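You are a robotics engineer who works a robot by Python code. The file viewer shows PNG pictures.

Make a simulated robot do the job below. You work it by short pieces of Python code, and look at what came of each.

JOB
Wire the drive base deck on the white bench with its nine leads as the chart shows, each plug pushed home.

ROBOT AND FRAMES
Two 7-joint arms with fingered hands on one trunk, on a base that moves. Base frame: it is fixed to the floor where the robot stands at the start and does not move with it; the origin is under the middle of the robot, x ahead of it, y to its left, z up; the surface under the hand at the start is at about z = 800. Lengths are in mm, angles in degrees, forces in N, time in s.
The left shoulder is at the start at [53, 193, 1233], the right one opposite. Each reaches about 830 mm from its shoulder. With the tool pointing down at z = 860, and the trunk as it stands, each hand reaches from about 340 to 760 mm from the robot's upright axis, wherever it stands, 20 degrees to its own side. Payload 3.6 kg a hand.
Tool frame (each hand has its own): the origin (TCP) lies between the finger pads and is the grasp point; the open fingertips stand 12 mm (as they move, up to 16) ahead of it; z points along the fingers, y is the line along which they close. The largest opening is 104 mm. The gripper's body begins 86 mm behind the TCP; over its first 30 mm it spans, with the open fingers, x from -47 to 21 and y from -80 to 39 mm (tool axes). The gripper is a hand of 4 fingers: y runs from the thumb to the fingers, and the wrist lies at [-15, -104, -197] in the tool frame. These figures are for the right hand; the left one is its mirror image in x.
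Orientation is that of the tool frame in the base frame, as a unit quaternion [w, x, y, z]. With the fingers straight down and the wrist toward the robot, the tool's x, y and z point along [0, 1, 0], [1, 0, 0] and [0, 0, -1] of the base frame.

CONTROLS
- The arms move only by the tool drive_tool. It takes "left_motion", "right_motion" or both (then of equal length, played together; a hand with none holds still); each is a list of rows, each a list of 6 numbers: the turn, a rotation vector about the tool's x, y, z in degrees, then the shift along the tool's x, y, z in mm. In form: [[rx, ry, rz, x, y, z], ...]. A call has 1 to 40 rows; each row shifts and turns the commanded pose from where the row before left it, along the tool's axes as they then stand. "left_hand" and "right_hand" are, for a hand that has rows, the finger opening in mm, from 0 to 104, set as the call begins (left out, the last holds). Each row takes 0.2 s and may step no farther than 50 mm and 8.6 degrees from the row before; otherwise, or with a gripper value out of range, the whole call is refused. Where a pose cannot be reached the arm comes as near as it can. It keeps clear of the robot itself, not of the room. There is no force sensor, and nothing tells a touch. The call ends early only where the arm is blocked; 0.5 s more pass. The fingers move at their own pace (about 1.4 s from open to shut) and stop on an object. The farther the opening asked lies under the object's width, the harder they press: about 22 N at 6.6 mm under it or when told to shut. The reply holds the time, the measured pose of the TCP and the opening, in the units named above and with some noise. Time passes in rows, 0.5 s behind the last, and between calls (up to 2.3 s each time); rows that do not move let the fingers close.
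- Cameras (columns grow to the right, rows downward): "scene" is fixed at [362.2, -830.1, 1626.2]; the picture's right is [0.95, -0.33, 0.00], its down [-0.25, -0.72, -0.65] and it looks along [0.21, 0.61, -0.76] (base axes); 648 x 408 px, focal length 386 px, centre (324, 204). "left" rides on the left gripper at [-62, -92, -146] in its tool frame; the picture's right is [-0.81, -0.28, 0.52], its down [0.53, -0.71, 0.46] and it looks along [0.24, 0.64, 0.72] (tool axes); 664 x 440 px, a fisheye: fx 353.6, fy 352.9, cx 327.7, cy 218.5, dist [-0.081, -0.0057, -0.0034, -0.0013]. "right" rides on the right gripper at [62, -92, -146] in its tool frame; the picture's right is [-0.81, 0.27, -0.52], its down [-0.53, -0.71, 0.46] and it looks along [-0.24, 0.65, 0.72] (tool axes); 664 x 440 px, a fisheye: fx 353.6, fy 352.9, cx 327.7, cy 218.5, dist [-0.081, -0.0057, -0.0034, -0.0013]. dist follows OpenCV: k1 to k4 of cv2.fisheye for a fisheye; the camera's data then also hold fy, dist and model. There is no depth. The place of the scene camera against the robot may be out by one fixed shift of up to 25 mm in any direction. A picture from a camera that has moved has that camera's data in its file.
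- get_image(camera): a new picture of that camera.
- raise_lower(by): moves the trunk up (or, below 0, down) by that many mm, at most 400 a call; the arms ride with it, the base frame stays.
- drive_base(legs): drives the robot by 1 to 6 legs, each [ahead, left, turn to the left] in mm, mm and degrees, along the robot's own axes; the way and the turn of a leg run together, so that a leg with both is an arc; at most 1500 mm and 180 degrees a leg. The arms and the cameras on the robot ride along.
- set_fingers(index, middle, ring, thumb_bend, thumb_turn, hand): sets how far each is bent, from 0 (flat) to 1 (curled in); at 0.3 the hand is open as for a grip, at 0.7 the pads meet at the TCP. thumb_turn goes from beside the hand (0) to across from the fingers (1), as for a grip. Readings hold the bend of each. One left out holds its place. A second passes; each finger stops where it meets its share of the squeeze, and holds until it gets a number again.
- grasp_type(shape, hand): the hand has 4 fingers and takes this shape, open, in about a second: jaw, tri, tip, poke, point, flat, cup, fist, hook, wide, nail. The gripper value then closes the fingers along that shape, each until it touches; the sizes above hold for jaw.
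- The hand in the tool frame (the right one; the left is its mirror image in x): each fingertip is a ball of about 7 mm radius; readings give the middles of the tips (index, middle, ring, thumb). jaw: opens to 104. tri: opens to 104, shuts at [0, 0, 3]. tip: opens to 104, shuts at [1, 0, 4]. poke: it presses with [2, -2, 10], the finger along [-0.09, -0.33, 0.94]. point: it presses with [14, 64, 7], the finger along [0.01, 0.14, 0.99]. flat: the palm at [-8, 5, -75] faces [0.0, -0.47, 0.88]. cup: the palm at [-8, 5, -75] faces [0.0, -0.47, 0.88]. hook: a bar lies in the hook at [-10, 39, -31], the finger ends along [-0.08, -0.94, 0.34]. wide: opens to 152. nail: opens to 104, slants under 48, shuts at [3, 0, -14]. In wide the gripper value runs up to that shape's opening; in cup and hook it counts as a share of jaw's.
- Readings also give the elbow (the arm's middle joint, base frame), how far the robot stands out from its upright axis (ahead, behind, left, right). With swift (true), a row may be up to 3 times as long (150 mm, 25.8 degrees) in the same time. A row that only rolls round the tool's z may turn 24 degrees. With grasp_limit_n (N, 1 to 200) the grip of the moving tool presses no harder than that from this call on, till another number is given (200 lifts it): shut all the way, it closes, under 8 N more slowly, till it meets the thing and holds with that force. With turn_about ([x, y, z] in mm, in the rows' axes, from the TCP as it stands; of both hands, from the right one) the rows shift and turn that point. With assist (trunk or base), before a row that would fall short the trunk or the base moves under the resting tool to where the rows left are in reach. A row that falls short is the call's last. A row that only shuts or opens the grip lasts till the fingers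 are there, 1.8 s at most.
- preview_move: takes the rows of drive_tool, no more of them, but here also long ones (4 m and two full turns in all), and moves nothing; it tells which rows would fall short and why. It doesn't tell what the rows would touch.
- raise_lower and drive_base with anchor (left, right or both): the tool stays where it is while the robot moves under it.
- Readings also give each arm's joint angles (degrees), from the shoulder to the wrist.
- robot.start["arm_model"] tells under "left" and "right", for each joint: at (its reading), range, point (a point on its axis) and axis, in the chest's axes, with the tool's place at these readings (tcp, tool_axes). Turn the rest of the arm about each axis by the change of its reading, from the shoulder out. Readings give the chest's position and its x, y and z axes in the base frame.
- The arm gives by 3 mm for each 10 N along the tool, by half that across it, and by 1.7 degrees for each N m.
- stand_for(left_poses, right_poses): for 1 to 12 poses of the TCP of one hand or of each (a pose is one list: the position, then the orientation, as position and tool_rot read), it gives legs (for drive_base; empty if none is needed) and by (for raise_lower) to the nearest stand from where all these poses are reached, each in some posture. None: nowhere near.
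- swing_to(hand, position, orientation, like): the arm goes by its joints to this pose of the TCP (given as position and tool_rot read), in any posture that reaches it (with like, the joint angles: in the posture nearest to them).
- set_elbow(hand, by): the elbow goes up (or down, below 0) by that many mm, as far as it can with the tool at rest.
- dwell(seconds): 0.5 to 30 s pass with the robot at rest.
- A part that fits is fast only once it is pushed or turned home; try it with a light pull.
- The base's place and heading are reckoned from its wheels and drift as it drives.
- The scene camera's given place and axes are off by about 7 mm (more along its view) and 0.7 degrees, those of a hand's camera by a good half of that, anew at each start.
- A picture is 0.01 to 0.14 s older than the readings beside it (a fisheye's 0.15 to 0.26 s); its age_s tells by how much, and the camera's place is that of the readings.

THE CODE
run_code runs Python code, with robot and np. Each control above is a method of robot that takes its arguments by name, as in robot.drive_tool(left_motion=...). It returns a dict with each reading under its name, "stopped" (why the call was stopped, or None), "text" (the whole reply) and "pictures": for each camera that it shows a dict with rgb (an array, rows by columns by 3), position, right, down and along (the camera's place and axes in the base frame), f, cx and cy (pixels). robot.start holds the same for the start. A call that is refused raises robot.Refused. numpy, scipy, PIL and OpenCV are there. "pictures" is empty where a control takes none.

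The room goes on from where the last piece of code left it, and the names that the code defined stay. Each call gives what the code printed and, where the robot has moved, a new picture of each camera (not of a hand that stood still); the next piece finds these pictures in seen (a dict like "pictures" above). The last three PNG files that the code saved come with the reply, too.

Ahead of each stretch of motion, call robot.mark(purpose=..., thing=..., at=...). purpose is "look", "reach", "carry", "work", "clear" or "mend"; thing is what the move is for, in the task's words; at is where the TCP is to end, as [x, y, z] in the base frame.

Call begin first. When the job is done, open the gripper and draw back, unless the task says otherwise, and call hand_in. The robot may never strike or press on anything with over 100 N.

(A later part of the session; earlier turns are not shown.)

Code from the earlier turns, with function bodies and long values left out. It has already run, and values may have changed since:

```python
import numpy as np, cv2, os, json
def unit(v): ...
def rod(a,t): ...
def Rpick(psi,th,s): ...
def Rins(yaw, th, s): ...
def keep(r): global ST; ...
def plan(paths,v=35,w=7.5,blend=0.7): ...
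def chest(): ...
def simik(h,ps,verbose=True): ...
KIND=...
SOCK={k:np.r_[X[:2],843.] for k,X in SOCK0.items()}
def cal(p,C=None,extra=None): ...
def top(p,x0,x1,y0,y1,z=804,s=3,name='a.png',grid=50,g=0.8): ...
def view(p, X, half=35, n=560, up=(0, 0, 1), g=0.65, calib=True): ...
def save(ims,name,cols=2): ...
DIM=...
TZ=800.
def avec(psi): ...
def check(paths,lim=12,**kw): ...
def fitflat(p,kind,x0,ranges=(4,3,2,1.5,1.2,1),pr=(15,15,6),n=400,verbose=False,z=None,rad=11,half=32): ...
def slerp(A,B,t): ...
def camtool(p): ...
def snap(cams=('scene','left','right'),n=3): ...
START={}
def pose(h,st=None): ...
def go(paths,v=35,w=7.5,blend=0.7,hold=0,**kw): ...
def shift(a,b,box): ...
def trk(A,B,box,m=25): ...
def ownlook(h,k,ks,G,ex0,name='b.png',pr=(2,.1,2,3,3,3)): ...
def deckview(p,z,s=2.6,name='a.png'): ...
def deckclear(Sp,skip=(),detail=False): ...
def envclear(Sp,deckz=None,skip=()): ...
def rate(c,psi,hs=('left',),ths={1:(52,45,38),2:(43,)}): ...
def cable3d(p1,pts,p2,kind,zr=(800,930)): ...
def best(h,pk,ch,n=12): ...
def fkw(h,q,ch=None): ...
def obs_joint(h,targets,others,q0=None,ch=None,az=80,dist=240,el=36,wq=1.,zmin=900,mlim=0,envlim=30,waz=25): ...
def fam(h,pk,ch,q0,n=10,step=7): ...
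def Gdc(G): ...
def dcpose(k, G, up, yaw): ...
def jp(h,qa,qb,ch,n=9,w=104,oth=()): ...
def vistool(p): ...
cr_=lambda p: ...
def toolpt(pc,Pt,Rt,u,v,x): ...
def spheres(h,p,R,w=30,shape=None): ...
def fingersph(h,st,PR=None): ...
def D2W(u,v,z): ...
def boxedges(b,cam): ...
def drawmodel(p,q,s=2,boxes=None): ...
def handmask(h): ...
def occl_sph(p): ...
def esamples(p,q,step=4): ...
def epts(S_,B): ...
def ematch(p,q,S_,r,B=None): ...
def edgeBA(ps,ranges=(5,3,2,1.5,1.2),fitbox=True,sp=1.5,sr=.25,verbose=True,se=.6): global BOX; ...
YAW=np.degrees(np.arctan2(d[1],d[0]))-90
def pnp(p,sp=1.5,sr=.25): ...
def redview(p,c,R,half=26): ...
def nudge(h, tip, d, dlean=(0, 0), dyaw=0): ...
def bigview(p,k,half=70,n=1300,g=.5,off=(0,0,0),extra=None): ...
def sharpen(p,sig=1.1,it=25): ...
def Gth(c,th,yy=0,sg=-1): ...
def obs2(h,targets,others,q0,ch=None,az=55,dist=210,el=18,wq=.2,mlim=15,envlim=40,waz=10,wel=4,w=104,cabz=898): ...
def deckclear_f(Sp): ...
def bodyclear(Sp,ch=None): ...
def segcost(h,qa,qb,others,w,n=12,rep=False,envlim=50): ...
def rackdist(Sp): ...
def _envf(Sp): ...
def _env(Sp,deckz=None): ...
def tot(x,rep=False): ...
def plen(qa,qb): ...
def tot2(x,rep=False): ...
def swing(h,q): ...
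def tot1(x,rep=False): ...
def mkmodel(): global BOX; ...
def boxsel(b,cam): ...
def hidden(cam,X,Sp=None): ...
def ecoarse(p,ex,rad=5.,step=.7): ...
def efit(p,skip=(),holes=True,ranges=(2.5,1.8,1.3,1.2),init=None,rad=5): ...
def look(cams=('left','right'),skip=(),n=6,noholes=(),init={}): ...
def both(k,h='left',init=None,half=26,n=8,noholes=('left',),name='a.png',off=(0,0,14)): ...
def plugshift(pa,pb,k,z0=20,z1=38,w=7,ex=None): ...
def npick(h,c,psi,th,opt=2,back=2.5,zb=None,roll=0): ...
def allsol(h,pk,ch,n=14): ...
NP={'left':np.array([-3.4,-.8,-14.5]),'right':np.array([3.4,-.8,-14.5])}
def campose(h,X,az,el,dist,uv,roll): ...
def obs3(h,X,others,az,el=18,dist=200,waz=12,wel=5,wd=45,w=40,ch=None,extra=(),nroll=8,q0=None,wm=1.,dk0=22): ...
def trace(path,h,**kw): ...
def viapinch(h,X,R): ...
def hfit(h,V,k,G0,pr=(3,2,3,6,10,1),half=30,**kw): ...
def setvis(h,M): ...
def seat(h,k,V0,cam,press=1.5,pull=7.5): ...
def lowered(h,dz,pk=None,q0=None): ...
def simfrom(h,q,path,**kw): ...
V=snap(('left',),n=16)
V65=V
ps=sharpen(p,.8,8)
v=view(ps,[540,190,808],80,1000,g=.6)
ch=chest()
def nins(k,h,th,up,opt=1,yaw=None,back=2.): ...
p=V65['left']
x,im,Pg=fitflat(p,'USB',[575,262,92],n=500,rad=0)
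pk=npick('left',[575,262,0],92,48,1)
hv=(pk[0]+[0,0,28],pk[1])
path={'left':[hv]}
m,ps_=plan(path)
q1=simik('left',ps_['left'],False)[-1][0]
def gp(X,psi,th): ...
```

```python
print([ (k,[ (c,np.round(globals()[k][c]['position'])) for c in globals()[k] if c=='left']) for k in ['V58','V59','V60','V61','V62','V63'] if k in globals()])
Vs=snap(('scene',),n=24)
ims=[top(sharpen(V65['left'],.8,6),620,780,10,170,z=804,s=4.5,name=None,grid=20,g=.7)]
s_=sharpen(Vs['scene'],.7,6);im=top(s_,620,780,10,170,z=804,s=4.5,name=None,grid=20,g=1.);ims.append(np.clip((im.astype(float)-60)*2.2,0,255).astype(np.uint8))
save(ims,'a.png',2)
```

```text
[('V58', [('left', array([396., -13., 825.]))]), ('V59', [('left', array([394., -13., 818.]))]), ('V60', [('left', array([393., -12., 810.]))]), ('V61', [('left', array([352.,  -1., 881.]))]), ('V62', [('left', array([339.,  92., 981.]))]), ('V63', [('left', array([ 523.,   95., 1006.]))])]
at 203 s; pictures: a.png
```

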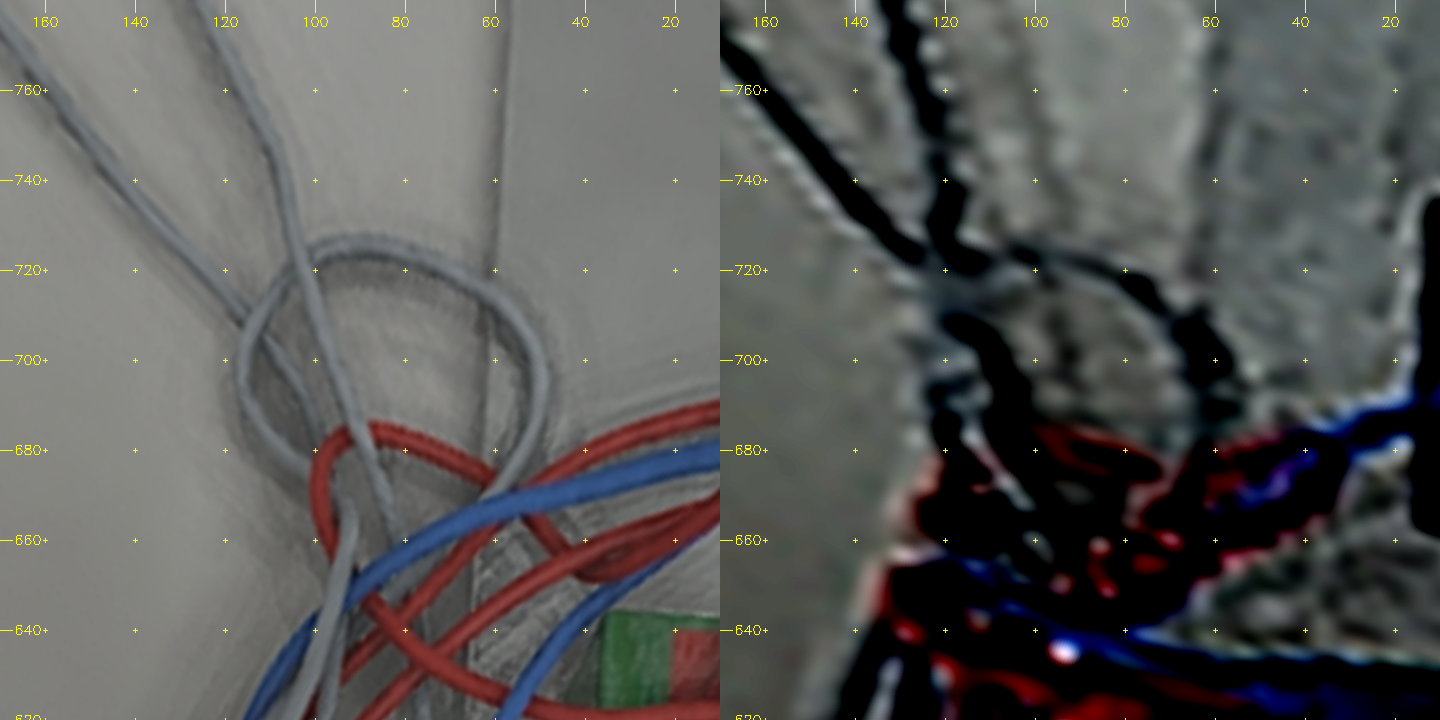

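```python
def cordpose(c,az,zb,th=0):
    # az: azimuth of tool y; th: lean of the fingers toward the left of it
    R=Rpick(az+90,th,-1);g=np.array([c[0],c[1],zb]);return g-R@[0,0,3.5],R
cL=[716,73]
pk=cordpose(cL,-20,TZ+7,0);hv=(pk[0]+[0,0,38],pk[1]);P_,R_=pose('left')
mid=((P_+hv[0])/2+[0,0,45],slerp(R_,hv[1],.6))
path={'left':[mid,hv]};trace(path,'left');print(check(path));print(envclear(spheres('left',*pk,22,'tip')))
```

```text
    [ 21.  28.  30. 108.  24. -79. -14.] 0.0 [253.  59. 960.]
    [ 21.  29.  30. 107.  25. -79. -15.] 0.0 [255.  60. 961.]
    [ 24.  30.  28. 106.  29. -82. -17.] 0.0 [270.  66. 966.]
    [ 29.  32.  25. 104.  34. -84. -19.] 0.0 [290.  71. 973.]
    [ 33.  32.  21. 100.  38. -85. -22.] 0.0 [310.  72. 979.]
    [ 36.  31.  18.  96.  40. -83. -25.] 0.0 [323.  64. 978.]
    [ 38.  29.  15.  90.  41. -80. -28.] 0.0 [337.  55. 978.]
    [ 41.  28.  12.  85.  42. -78. -32.] 0.0 [350.  48. 979.]
    [ 42.  27.  12.  84.  42. -78. -32.] 0.0 [352.  46. 979.]
    [ 42.  27.  12.  84.  42. -78. -32.] 0.0 [352.  46. 979.]
left max err 0.0 q end [ 42.  27.  12.  84.  42. -78. -32.] elbow [352.  46. 979.] wrist [ 623.  123. 1047.]
  clear {'left': 182, 'door': 112, 'back': 136, 'chart': 92, 'poster': 656, 'bench': 52, 'deck': 63} q6 max 85 worst elbow y 211
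rows 8 between arms 213
True
{'left': 235, 'door': 233, 'back': 136, 'chart': 95, 'poster': 759, 'bench': -2, 'deck': 53}
at 203 s; pictures: scene
```

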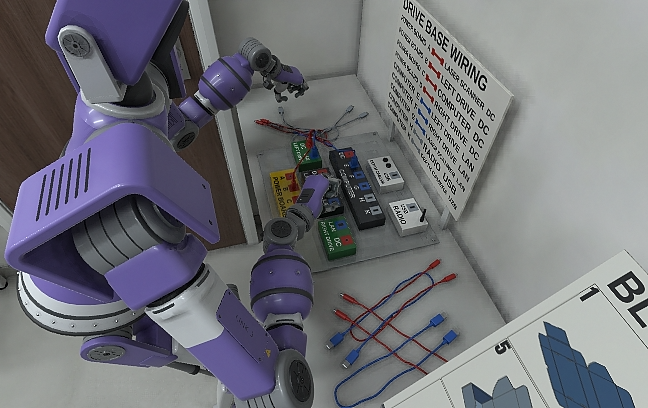

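```python
robot.mark(purpose='reach',thing='grey USB lead (its loop)',at=[716,73,812])
keep(robot.grasp_type(shape='tip',hand='left'));START.pop('left',None)
go(path,left_hand=22)
V=snap(('left',),10);V66=V;p=sharpen(V['left'],.8,6)
save([view(p,[690,85,812],70,900,g=.6,up=(1,0,0)),view(p,[600,110,812],70,900,g=.6,up=(1,0,0))],'a.png',2)
```

```text
left at [714.8  70.9 848.5] err [-1.2  -2.1  -1.45] 0.26 deg w 19.1 q [ 41.  28.  11.  85.  42. -77. -32.] elbow [349.1, 48.9, 979.2] t 206.0
at 206 s; pictures: scene, left, a.png
```

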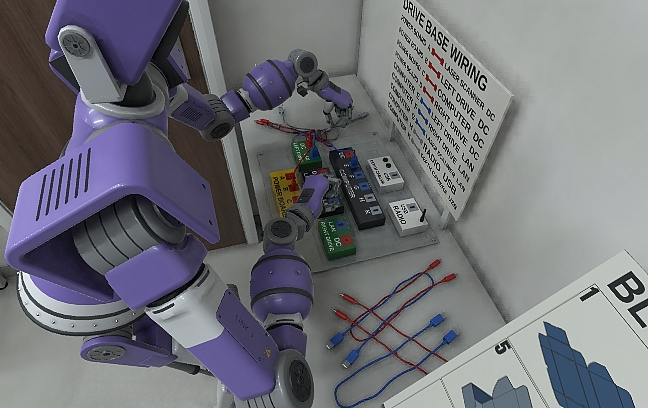

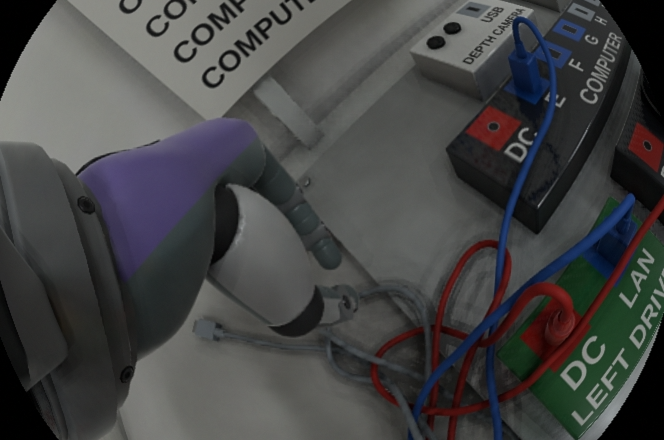

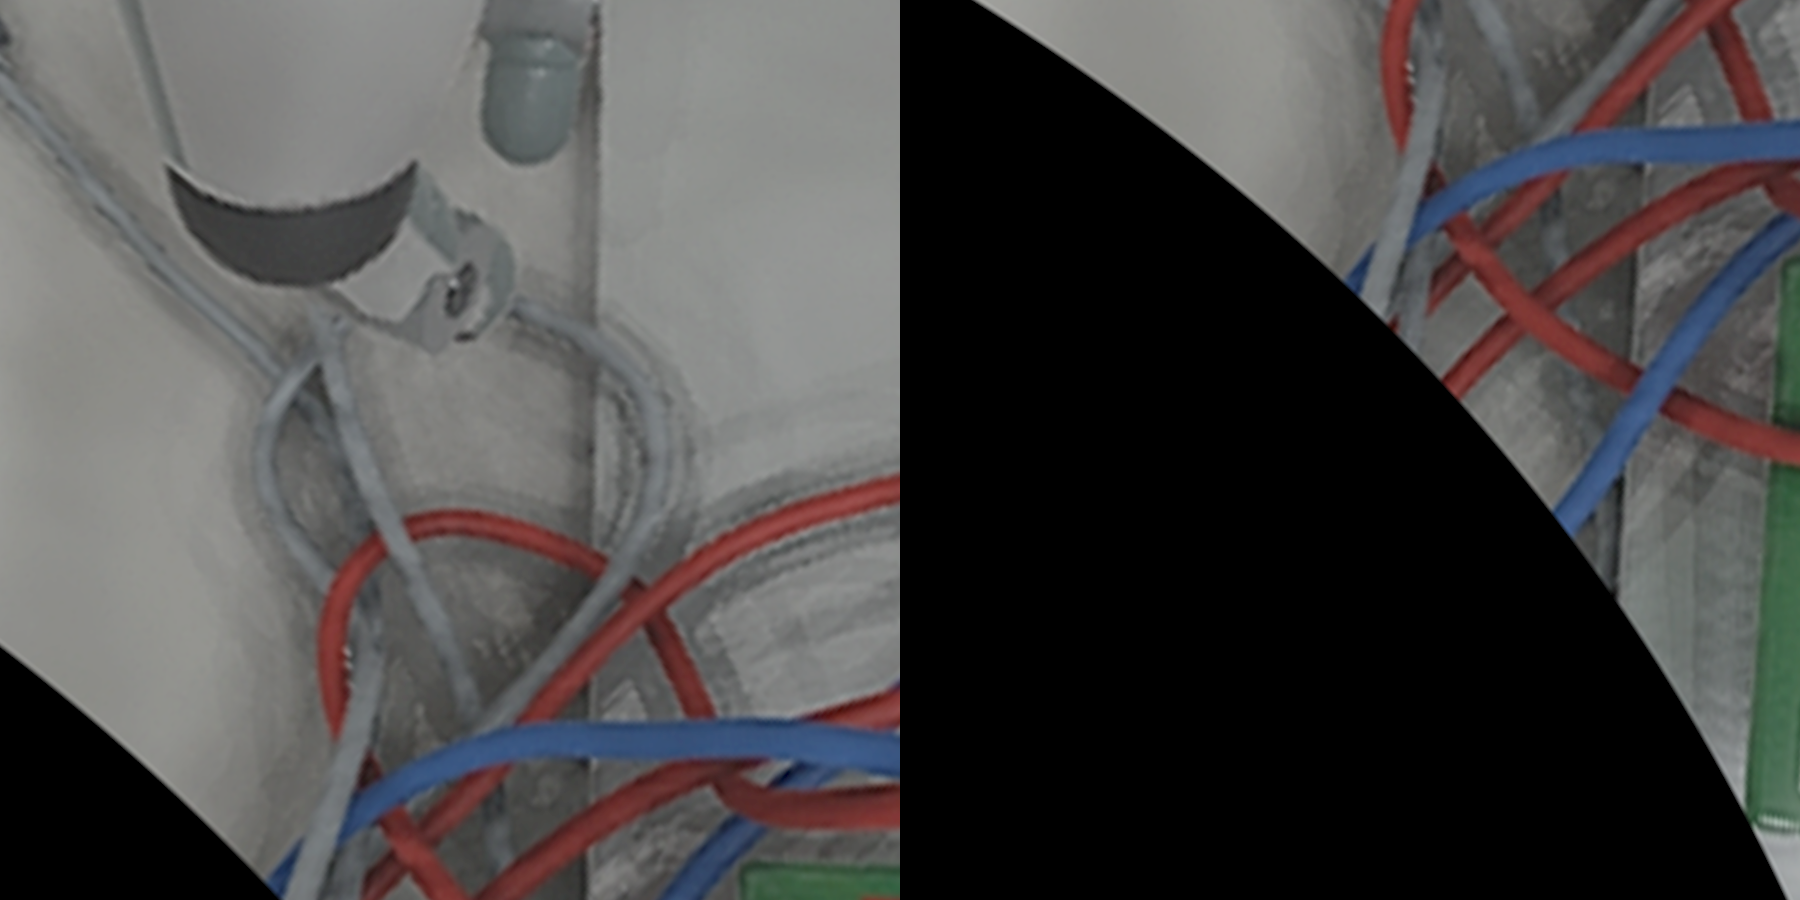

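```python
ims=[top(sharpen(x['left'],.8,6),650,750,30,130,z=808,s=8,name=None,grid=10,g=.6) for x in (V65,V66)]
save(ims,'a.png',2);print(cal(V65['left'])['position'],cal(V66['left'])['position'],camtool(V66['left'])[0])
```

```text
[ 517.29   97.84 1008.97] [602.75  50.14 996.42] [713.92  72.08 849.23]
at 206 s; pictures: a.png
```

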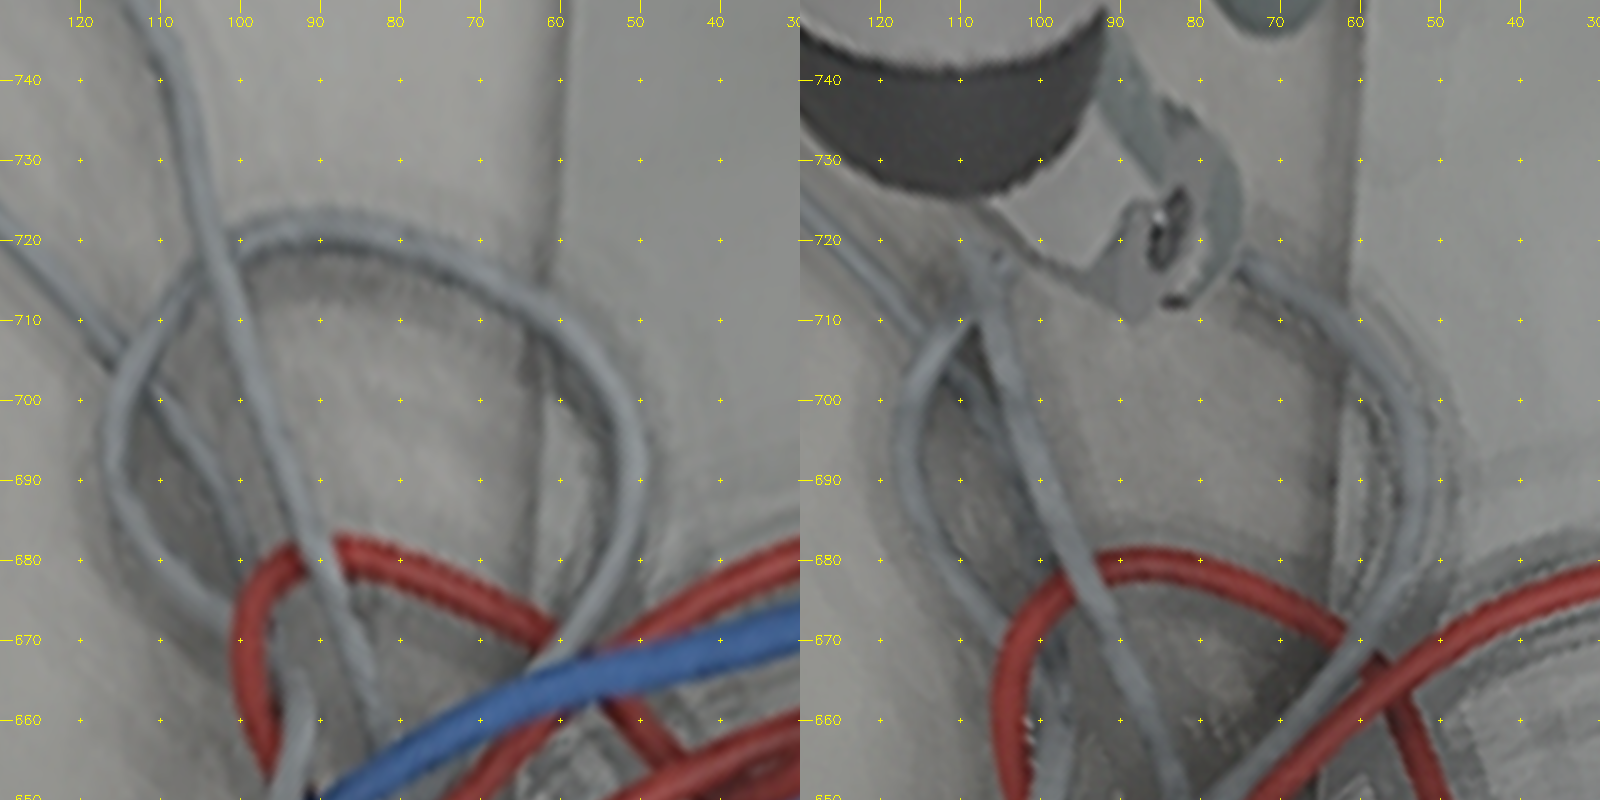

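```python
START['left']=camtool(V66['left'])
pk=cordpose([718,77],-14,TZ+6.0,0)
go({'left':[(pk[0]+[0,0,14],pk[1]),pk]},v=14)
Va=snap(('left',),6)
keep(robot.drive_tool(left_motion=[[0]*6]*3,left_hand=0,grasp_limit_n=200));print(ST['left_gripper_width'],ST['left_position'])
Vb=snap(('left',),6)
save([view(sharpen(x['left'],.8,6),[715,77,809],40,700,g=.55,up=(1,0,0)) for x in (Va,Vb)],'a.png',2)
```

```text
left at [721.1  76.  811.5] err [ 3.1  -1.    0.55] 0.50 deg w 22.8 q [ 40.  24.  12.  80.  38. -71. -30.] elbow [351.2, 31.6, 971.2] t 207.3
0.0 [720.6, 76.5, 813.4]
at 209 s; pictures: scene, left, a.png
```

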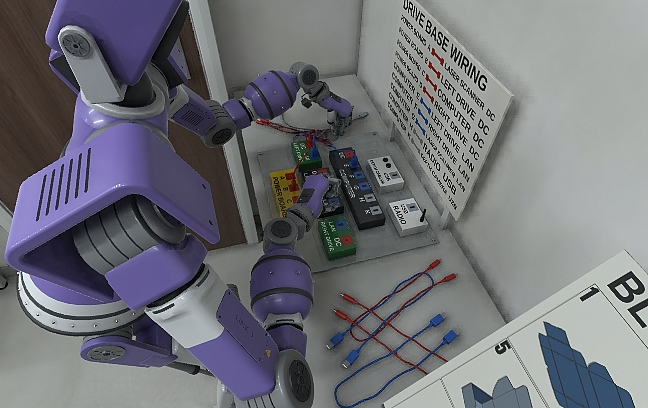

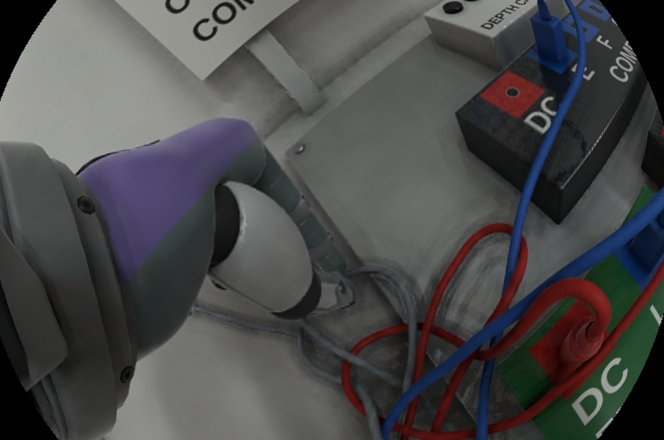

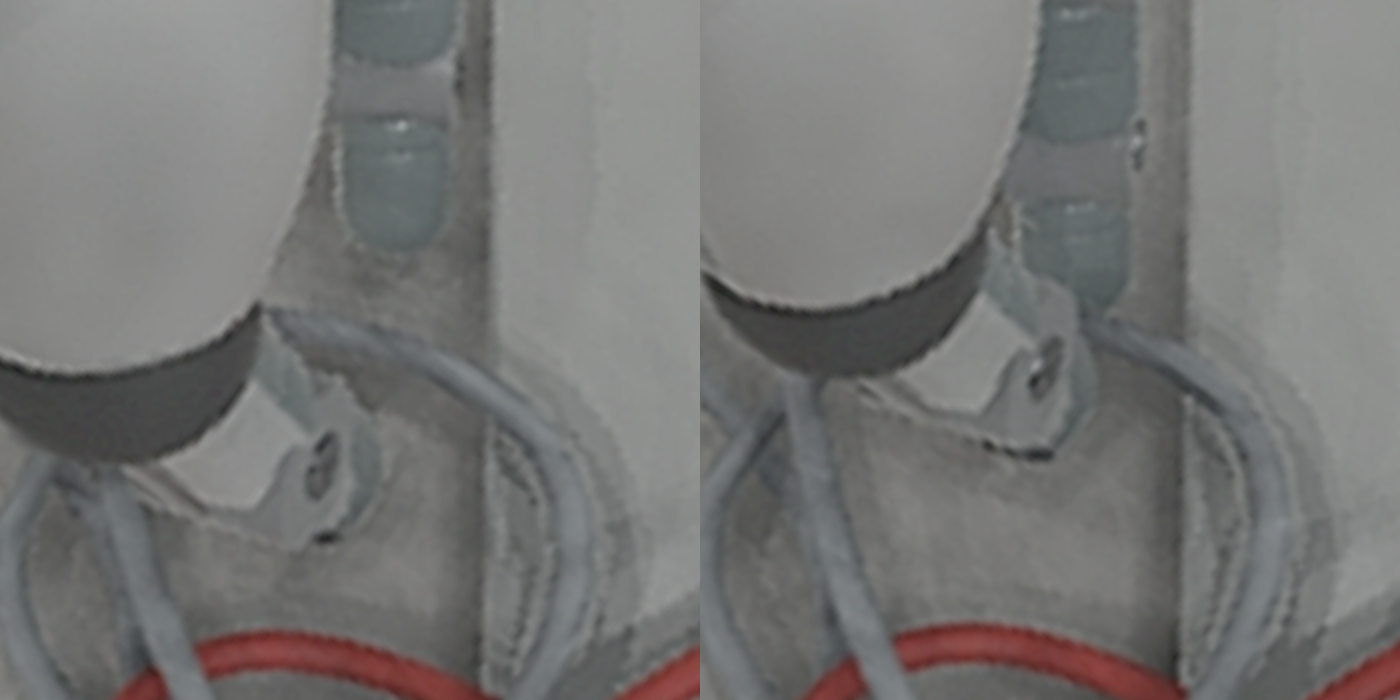

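```python
robot.mark(purpose='work',thing='grey USB lead: draw it out of the pile',at=[760,90,1200])
R=pk[1]
go({'left':[(np.array([730,77,830.]),R),(np.array([765,76,860.]),R)]},v=15)
V=snap(('left',),6);V67=V
save([view(sharpen(V['left'],.8,6),[715,77,830],85,1000,g=.55,up=(1,0,0))],'a.png',1)
```

```text
left at [768.5  76.  861. ] err [3.5 0.  1. ] 0.42 deg w 0.0 q [ 52.  26.   8.  73.  36. -74. -29.] elbow [399.5, 36.5, 999.1] t 210.3
at 210 s; pictures: scene, left, a.png
```

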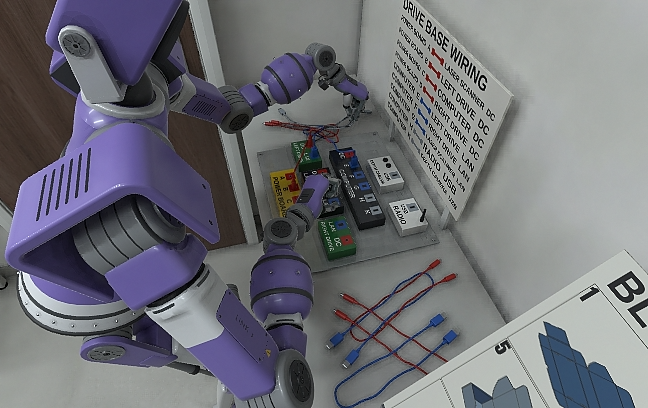

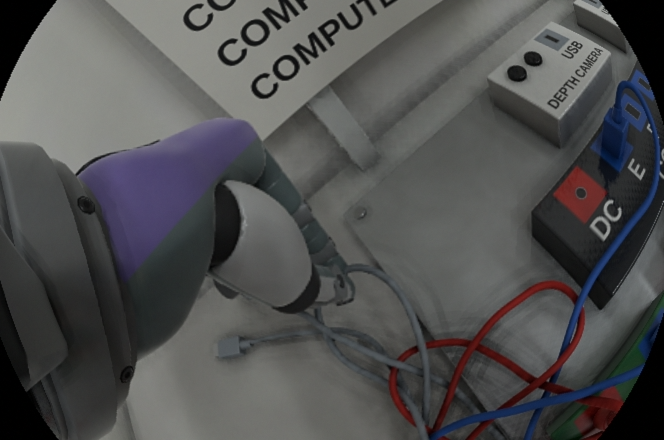

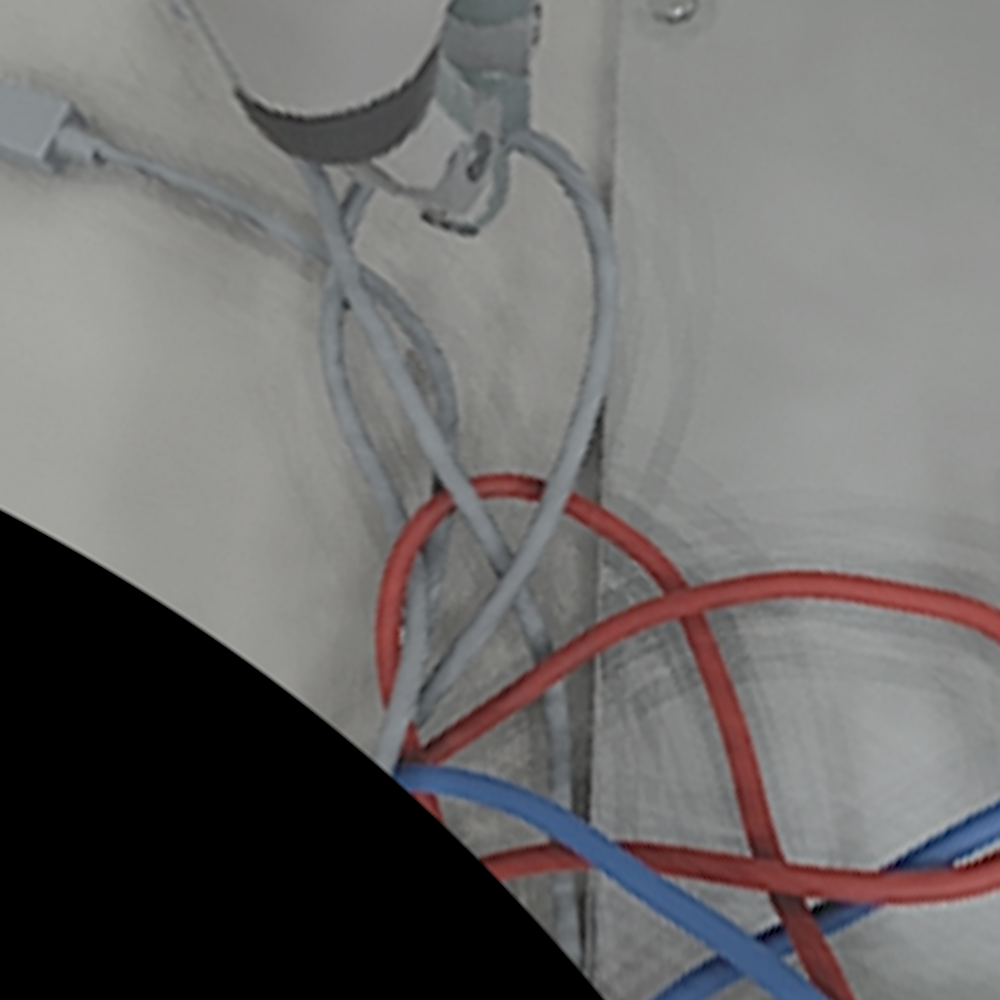

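```python
def tilt(R,deg,az=0): # lean the fingers toward azimuth az
    return rod(np.cross([0,0,-1.],avec(az)),np.radians(deg))@R
path={'left':[(np.array([795,95,910.]),tilt(R,6)),(np.array([805,110,980.]),tilt(R,14))]};trace(path,'left',v=15)
ok=check(path,v=15)
if ok: go(path,v=15)
def kn(V,X=(690,90,830),half=110):
    s=sharpen(V['scene'],.7,5);a=view(s,X,half*1.6,800,g=.8);b=view(sharpen(V['left'],.8,6),X,half,800,g=.55,up=(1,0,0));save([a,b],'a.png',2)
V=snap(('scene','left'),8);V68=V;kn(V)
```

```text
[ 51.  26.   8.  74.  36. -75. -28.] 0.0 [396.  35. 998.]
    [ 52.  26.   9.  74.  36. -74. -29.] 0.1 [ 400.   38. 1002.]
    [ 55.  27.   9.  73.  37. -74. -30.] 0.2 [ 409.   42. 1011.]
    [ 57.  28.  10.  73.  38. -74. -31.] 0.2 [ 414.   46. 1019.]
    [ 57.  28.  11.  76.  40. -74. -31.] 0.2 [ 414.   51. 1023.]
    [ 58.  29.  12.  78.  41. -75. -31.] 0.1 [ 416.   55. 1027.]
    [ 58.  29.  13.  78.  41. -75. -31.] 0.0 [ 417.   55. 1028.]
left max err 0.2 q end [ 58.  29.  13.  78.  41. -75. -31.] elbow [ 417.   55. 1028.] wrist [ 662.  150. 1148.]
  clear {'left': 206, 'door': 146, 'back': 68, 'chart': 39, 'poster': 648, 'bench': 47, 'deck': 82} q6 max 75 worst elbow y 175
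rows 11 between arms 181
left at [807.8 109.  979.4] err [ 2.8 -1.  -0.6] 0.36 deg w 0.0 q [ 59.  30.  12.  77.  42. -74. -31.] elbow [420.0, 55.1, 1030.1] t 212.9
at 213 s; pictures: scene, left, a.png
```

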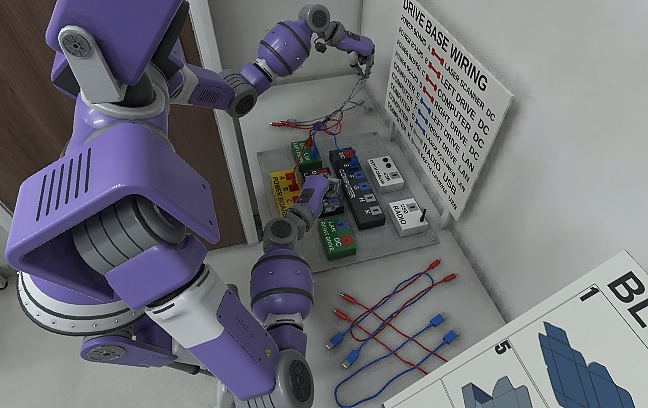

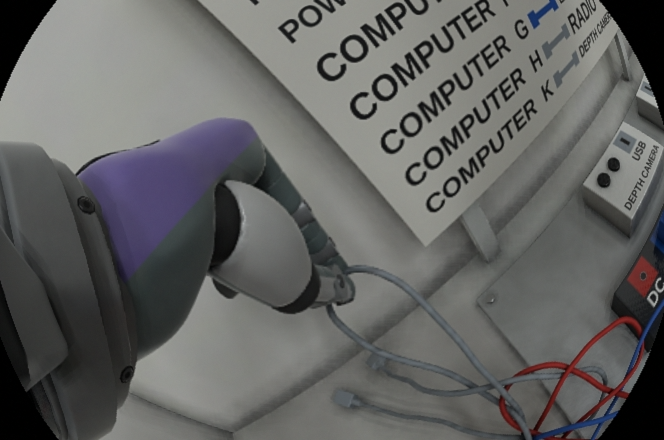

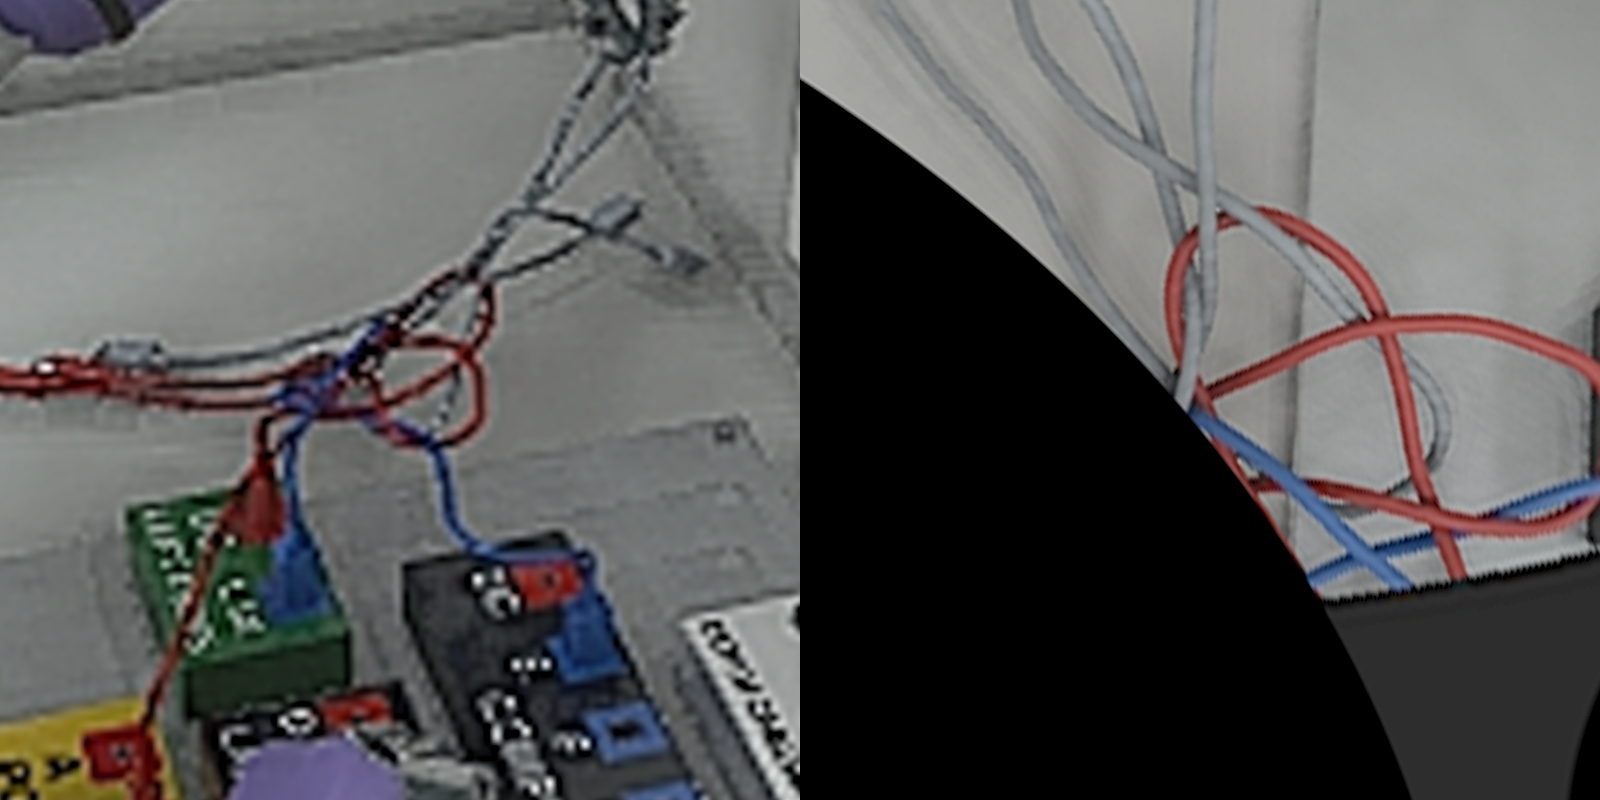

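```python
def kn(V,X=(670,90,860),half=130):
    s=sharpen(V['scene'],.7,5);a=view(s,X,half*1.3,800,g=.8);b=view(sharpen(V['right'],1.,10),X,half,800,g=.55);save([a,b],'a.png',2)
V=snap(('scene','right'),12);kn(V)
```

```text
at 213 s; pictures: a.png
```

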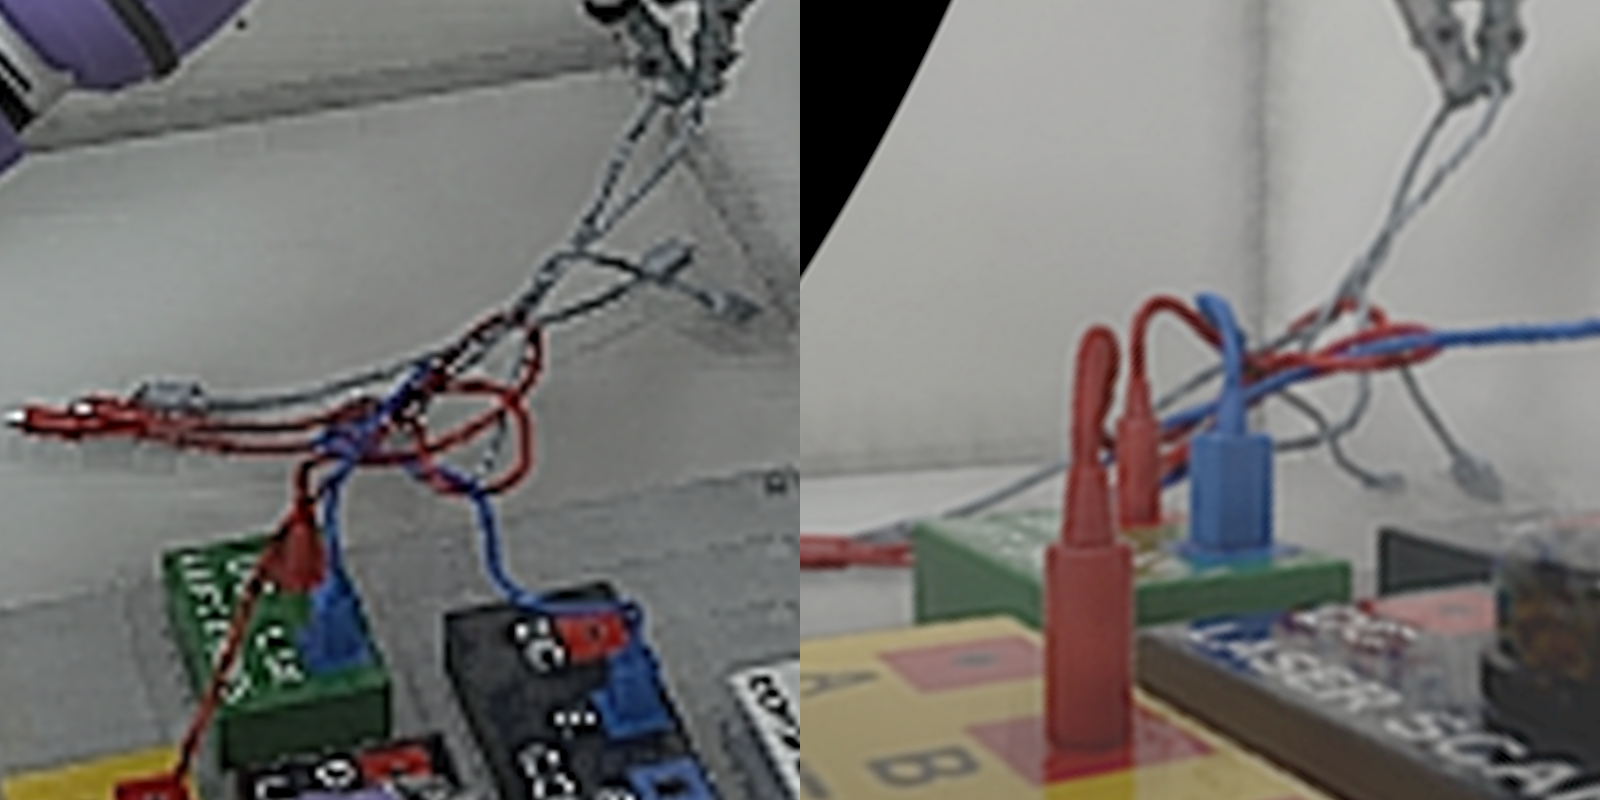

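```python
path={'left':[(np.array([815,135,1060.]),tilt(R,22))]}
ok=check(path,v=12)
if ok: go(path,v=12)
V=snap(('scene','right'),10);kn(V,(690,90,890),150)
```

```text
left max err 0.1 q end [ 64.  33.  15.  79.  45. -75. -32.] elbow [ 427.   72. 1053.] wrist [ 650.  175. 1206.]
  clear {'left': 182, 'door': 138, 'back': 68, 'chart': 48, 'poster': 655, 'bench': 149, 'deck': 127} q6 max 75 worst elbow y 185
rows 10 between arms 196
left at [ 818.3  135.5 1058.8] err [ 3.3  0.5 -1.2] 0.58 deg w 0.0 q [ 65.  32.  15.  77.  45. -76. -33.] elbow [431.5, 71.7, 1056.7] t 215.3
at 215 s; pictures: scene, left, a.png
```

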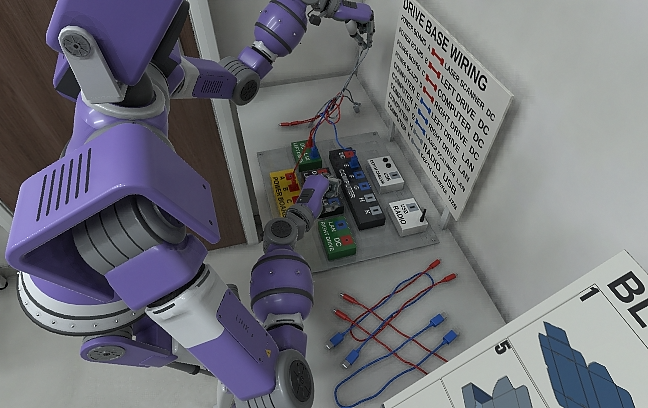

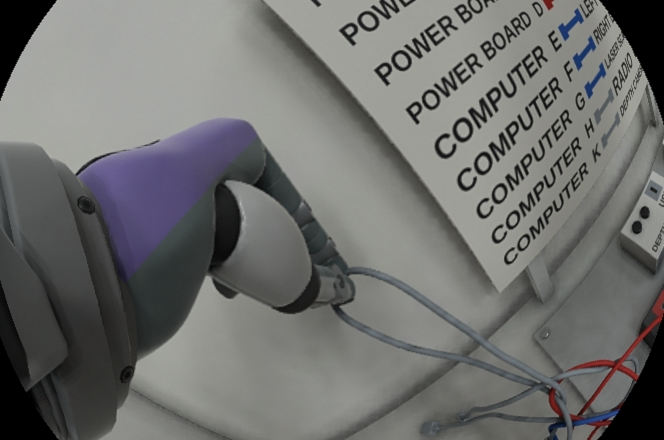

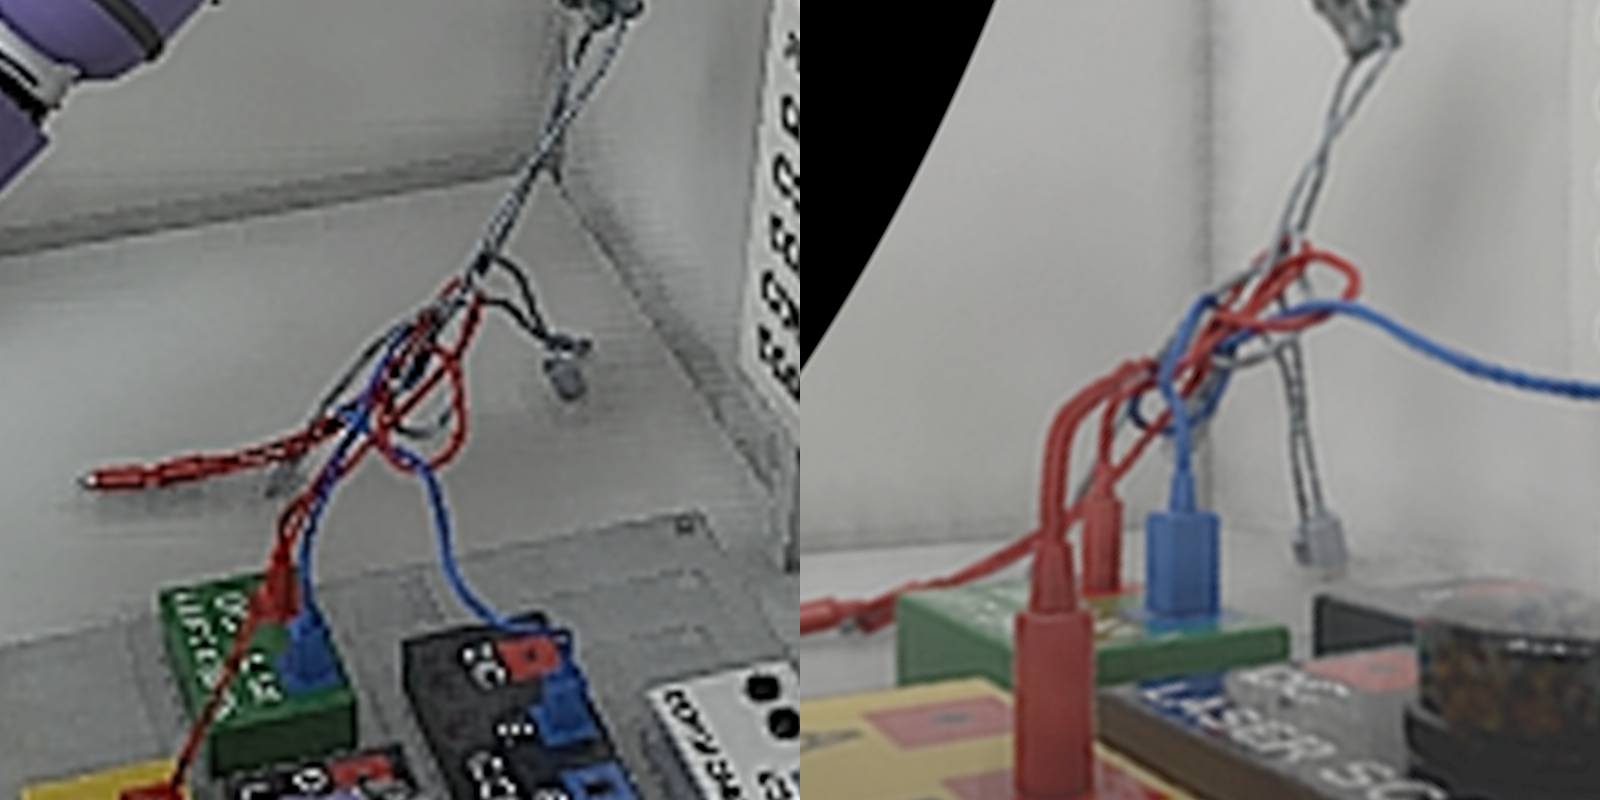

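```python
path={'left':[(np.array([820,150,1092.]),tilt(R,24))]}
go(path,v=9)
V=snap(('scene','right'),12);kn(V,(690,80,910),110)
```

```text
left at [ 822.7  150.9 1092.9] err [2.7 0.9 0.9] 0.72 deg w 0.0 q [ 70.  34.  14.  74.  46. -76. -35.] elbow [440.1, 78.8, 1079.2] t 216.9
at 217 s; pictures: scene, left, a.png
```

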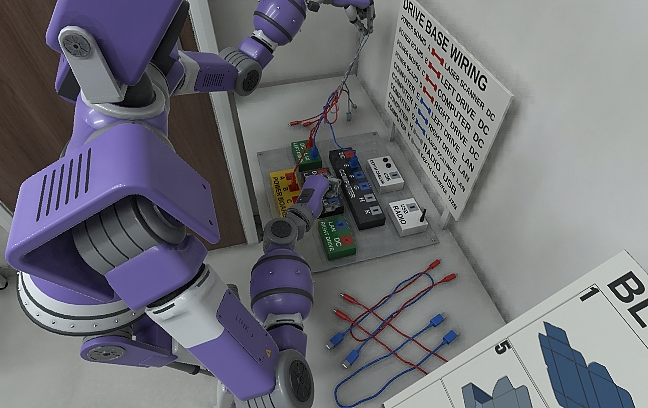

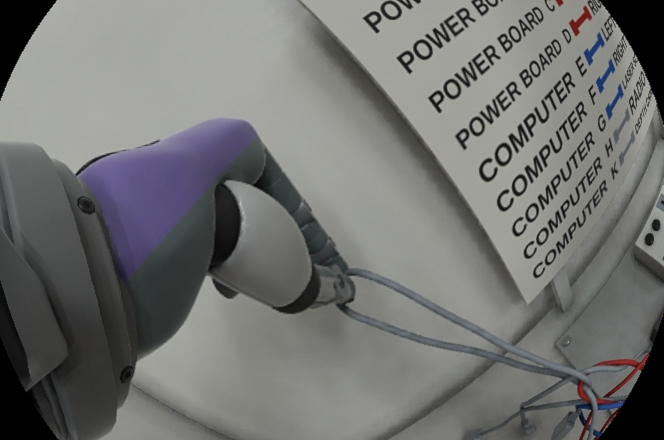

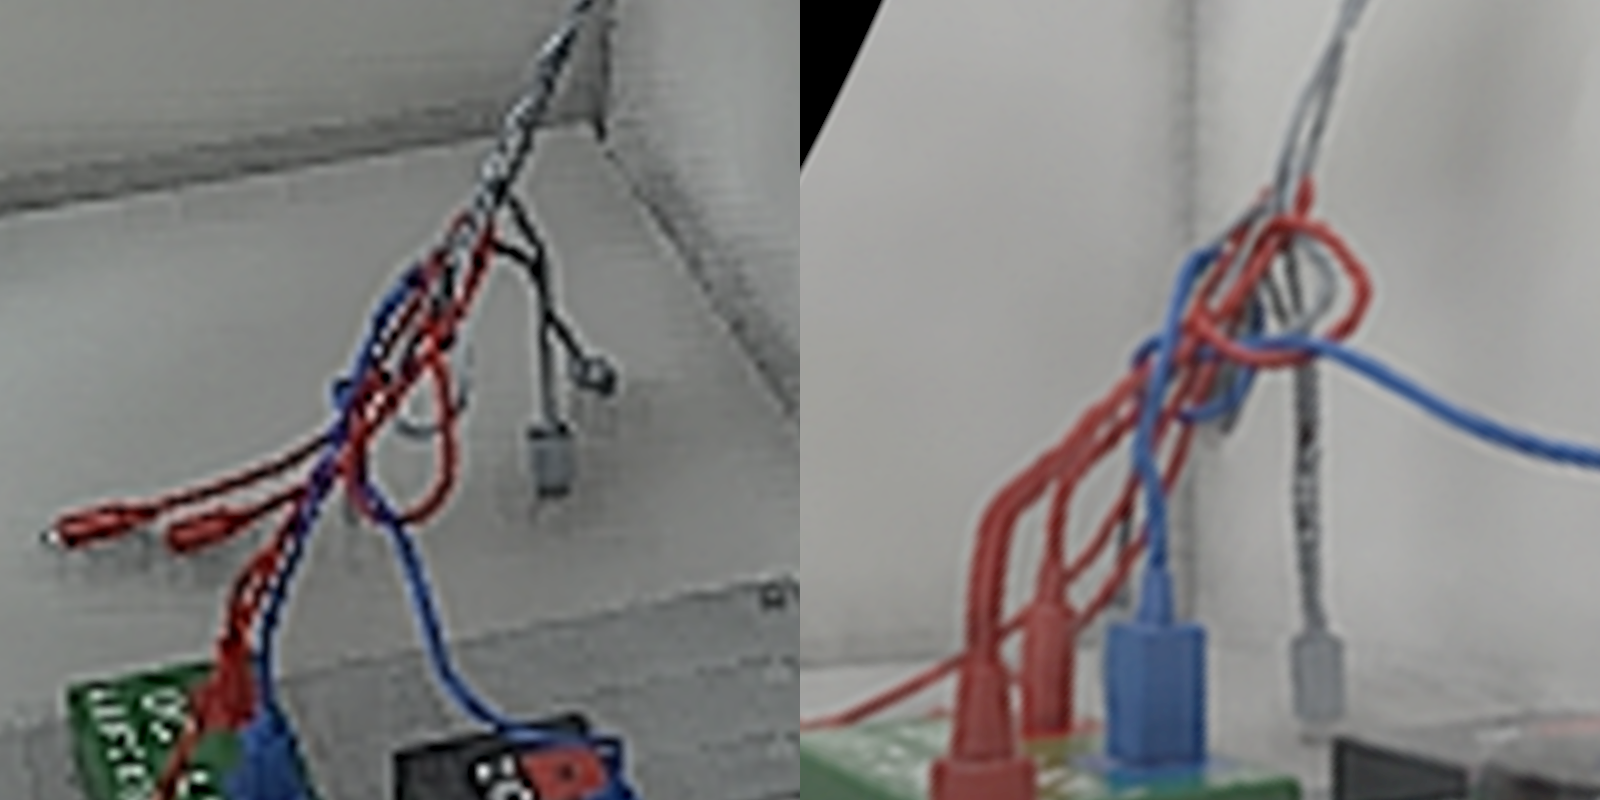

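```python
P_,R_=pose('left');d=unit([.42,.3,.86])
go({'left':[(P_+15*d,R_)]},v=5)
V=snap(('scene','right','left'),12)
def kn3(V,X=(700,90,940),half=80):
    s=sharpen(V['scene'],.7,5);a=view(s,X,half,640,g=.8);b=view(sharpen(V['right'],1.,10),np.array(X)+[-20,0,-20],half*1.4,640,g=.55);c=view(sharpen(V['left'],.8,6),X,half*.8,640,g=.55,up=(1,0,0));save([a,b,c],'a.png',3)
kn3(V)
```

```text
left at [ 829.2  155.3 1104.7] err [ 2.92  0.81 -0.16] 0.65 deg w 0.0 q [ 72.  35.  14.  72.  46. -76. -35.] elbow [446.8, 77.0, 1088.7] t 218.6
at 220 s; pictures: scene, left, a.png
```

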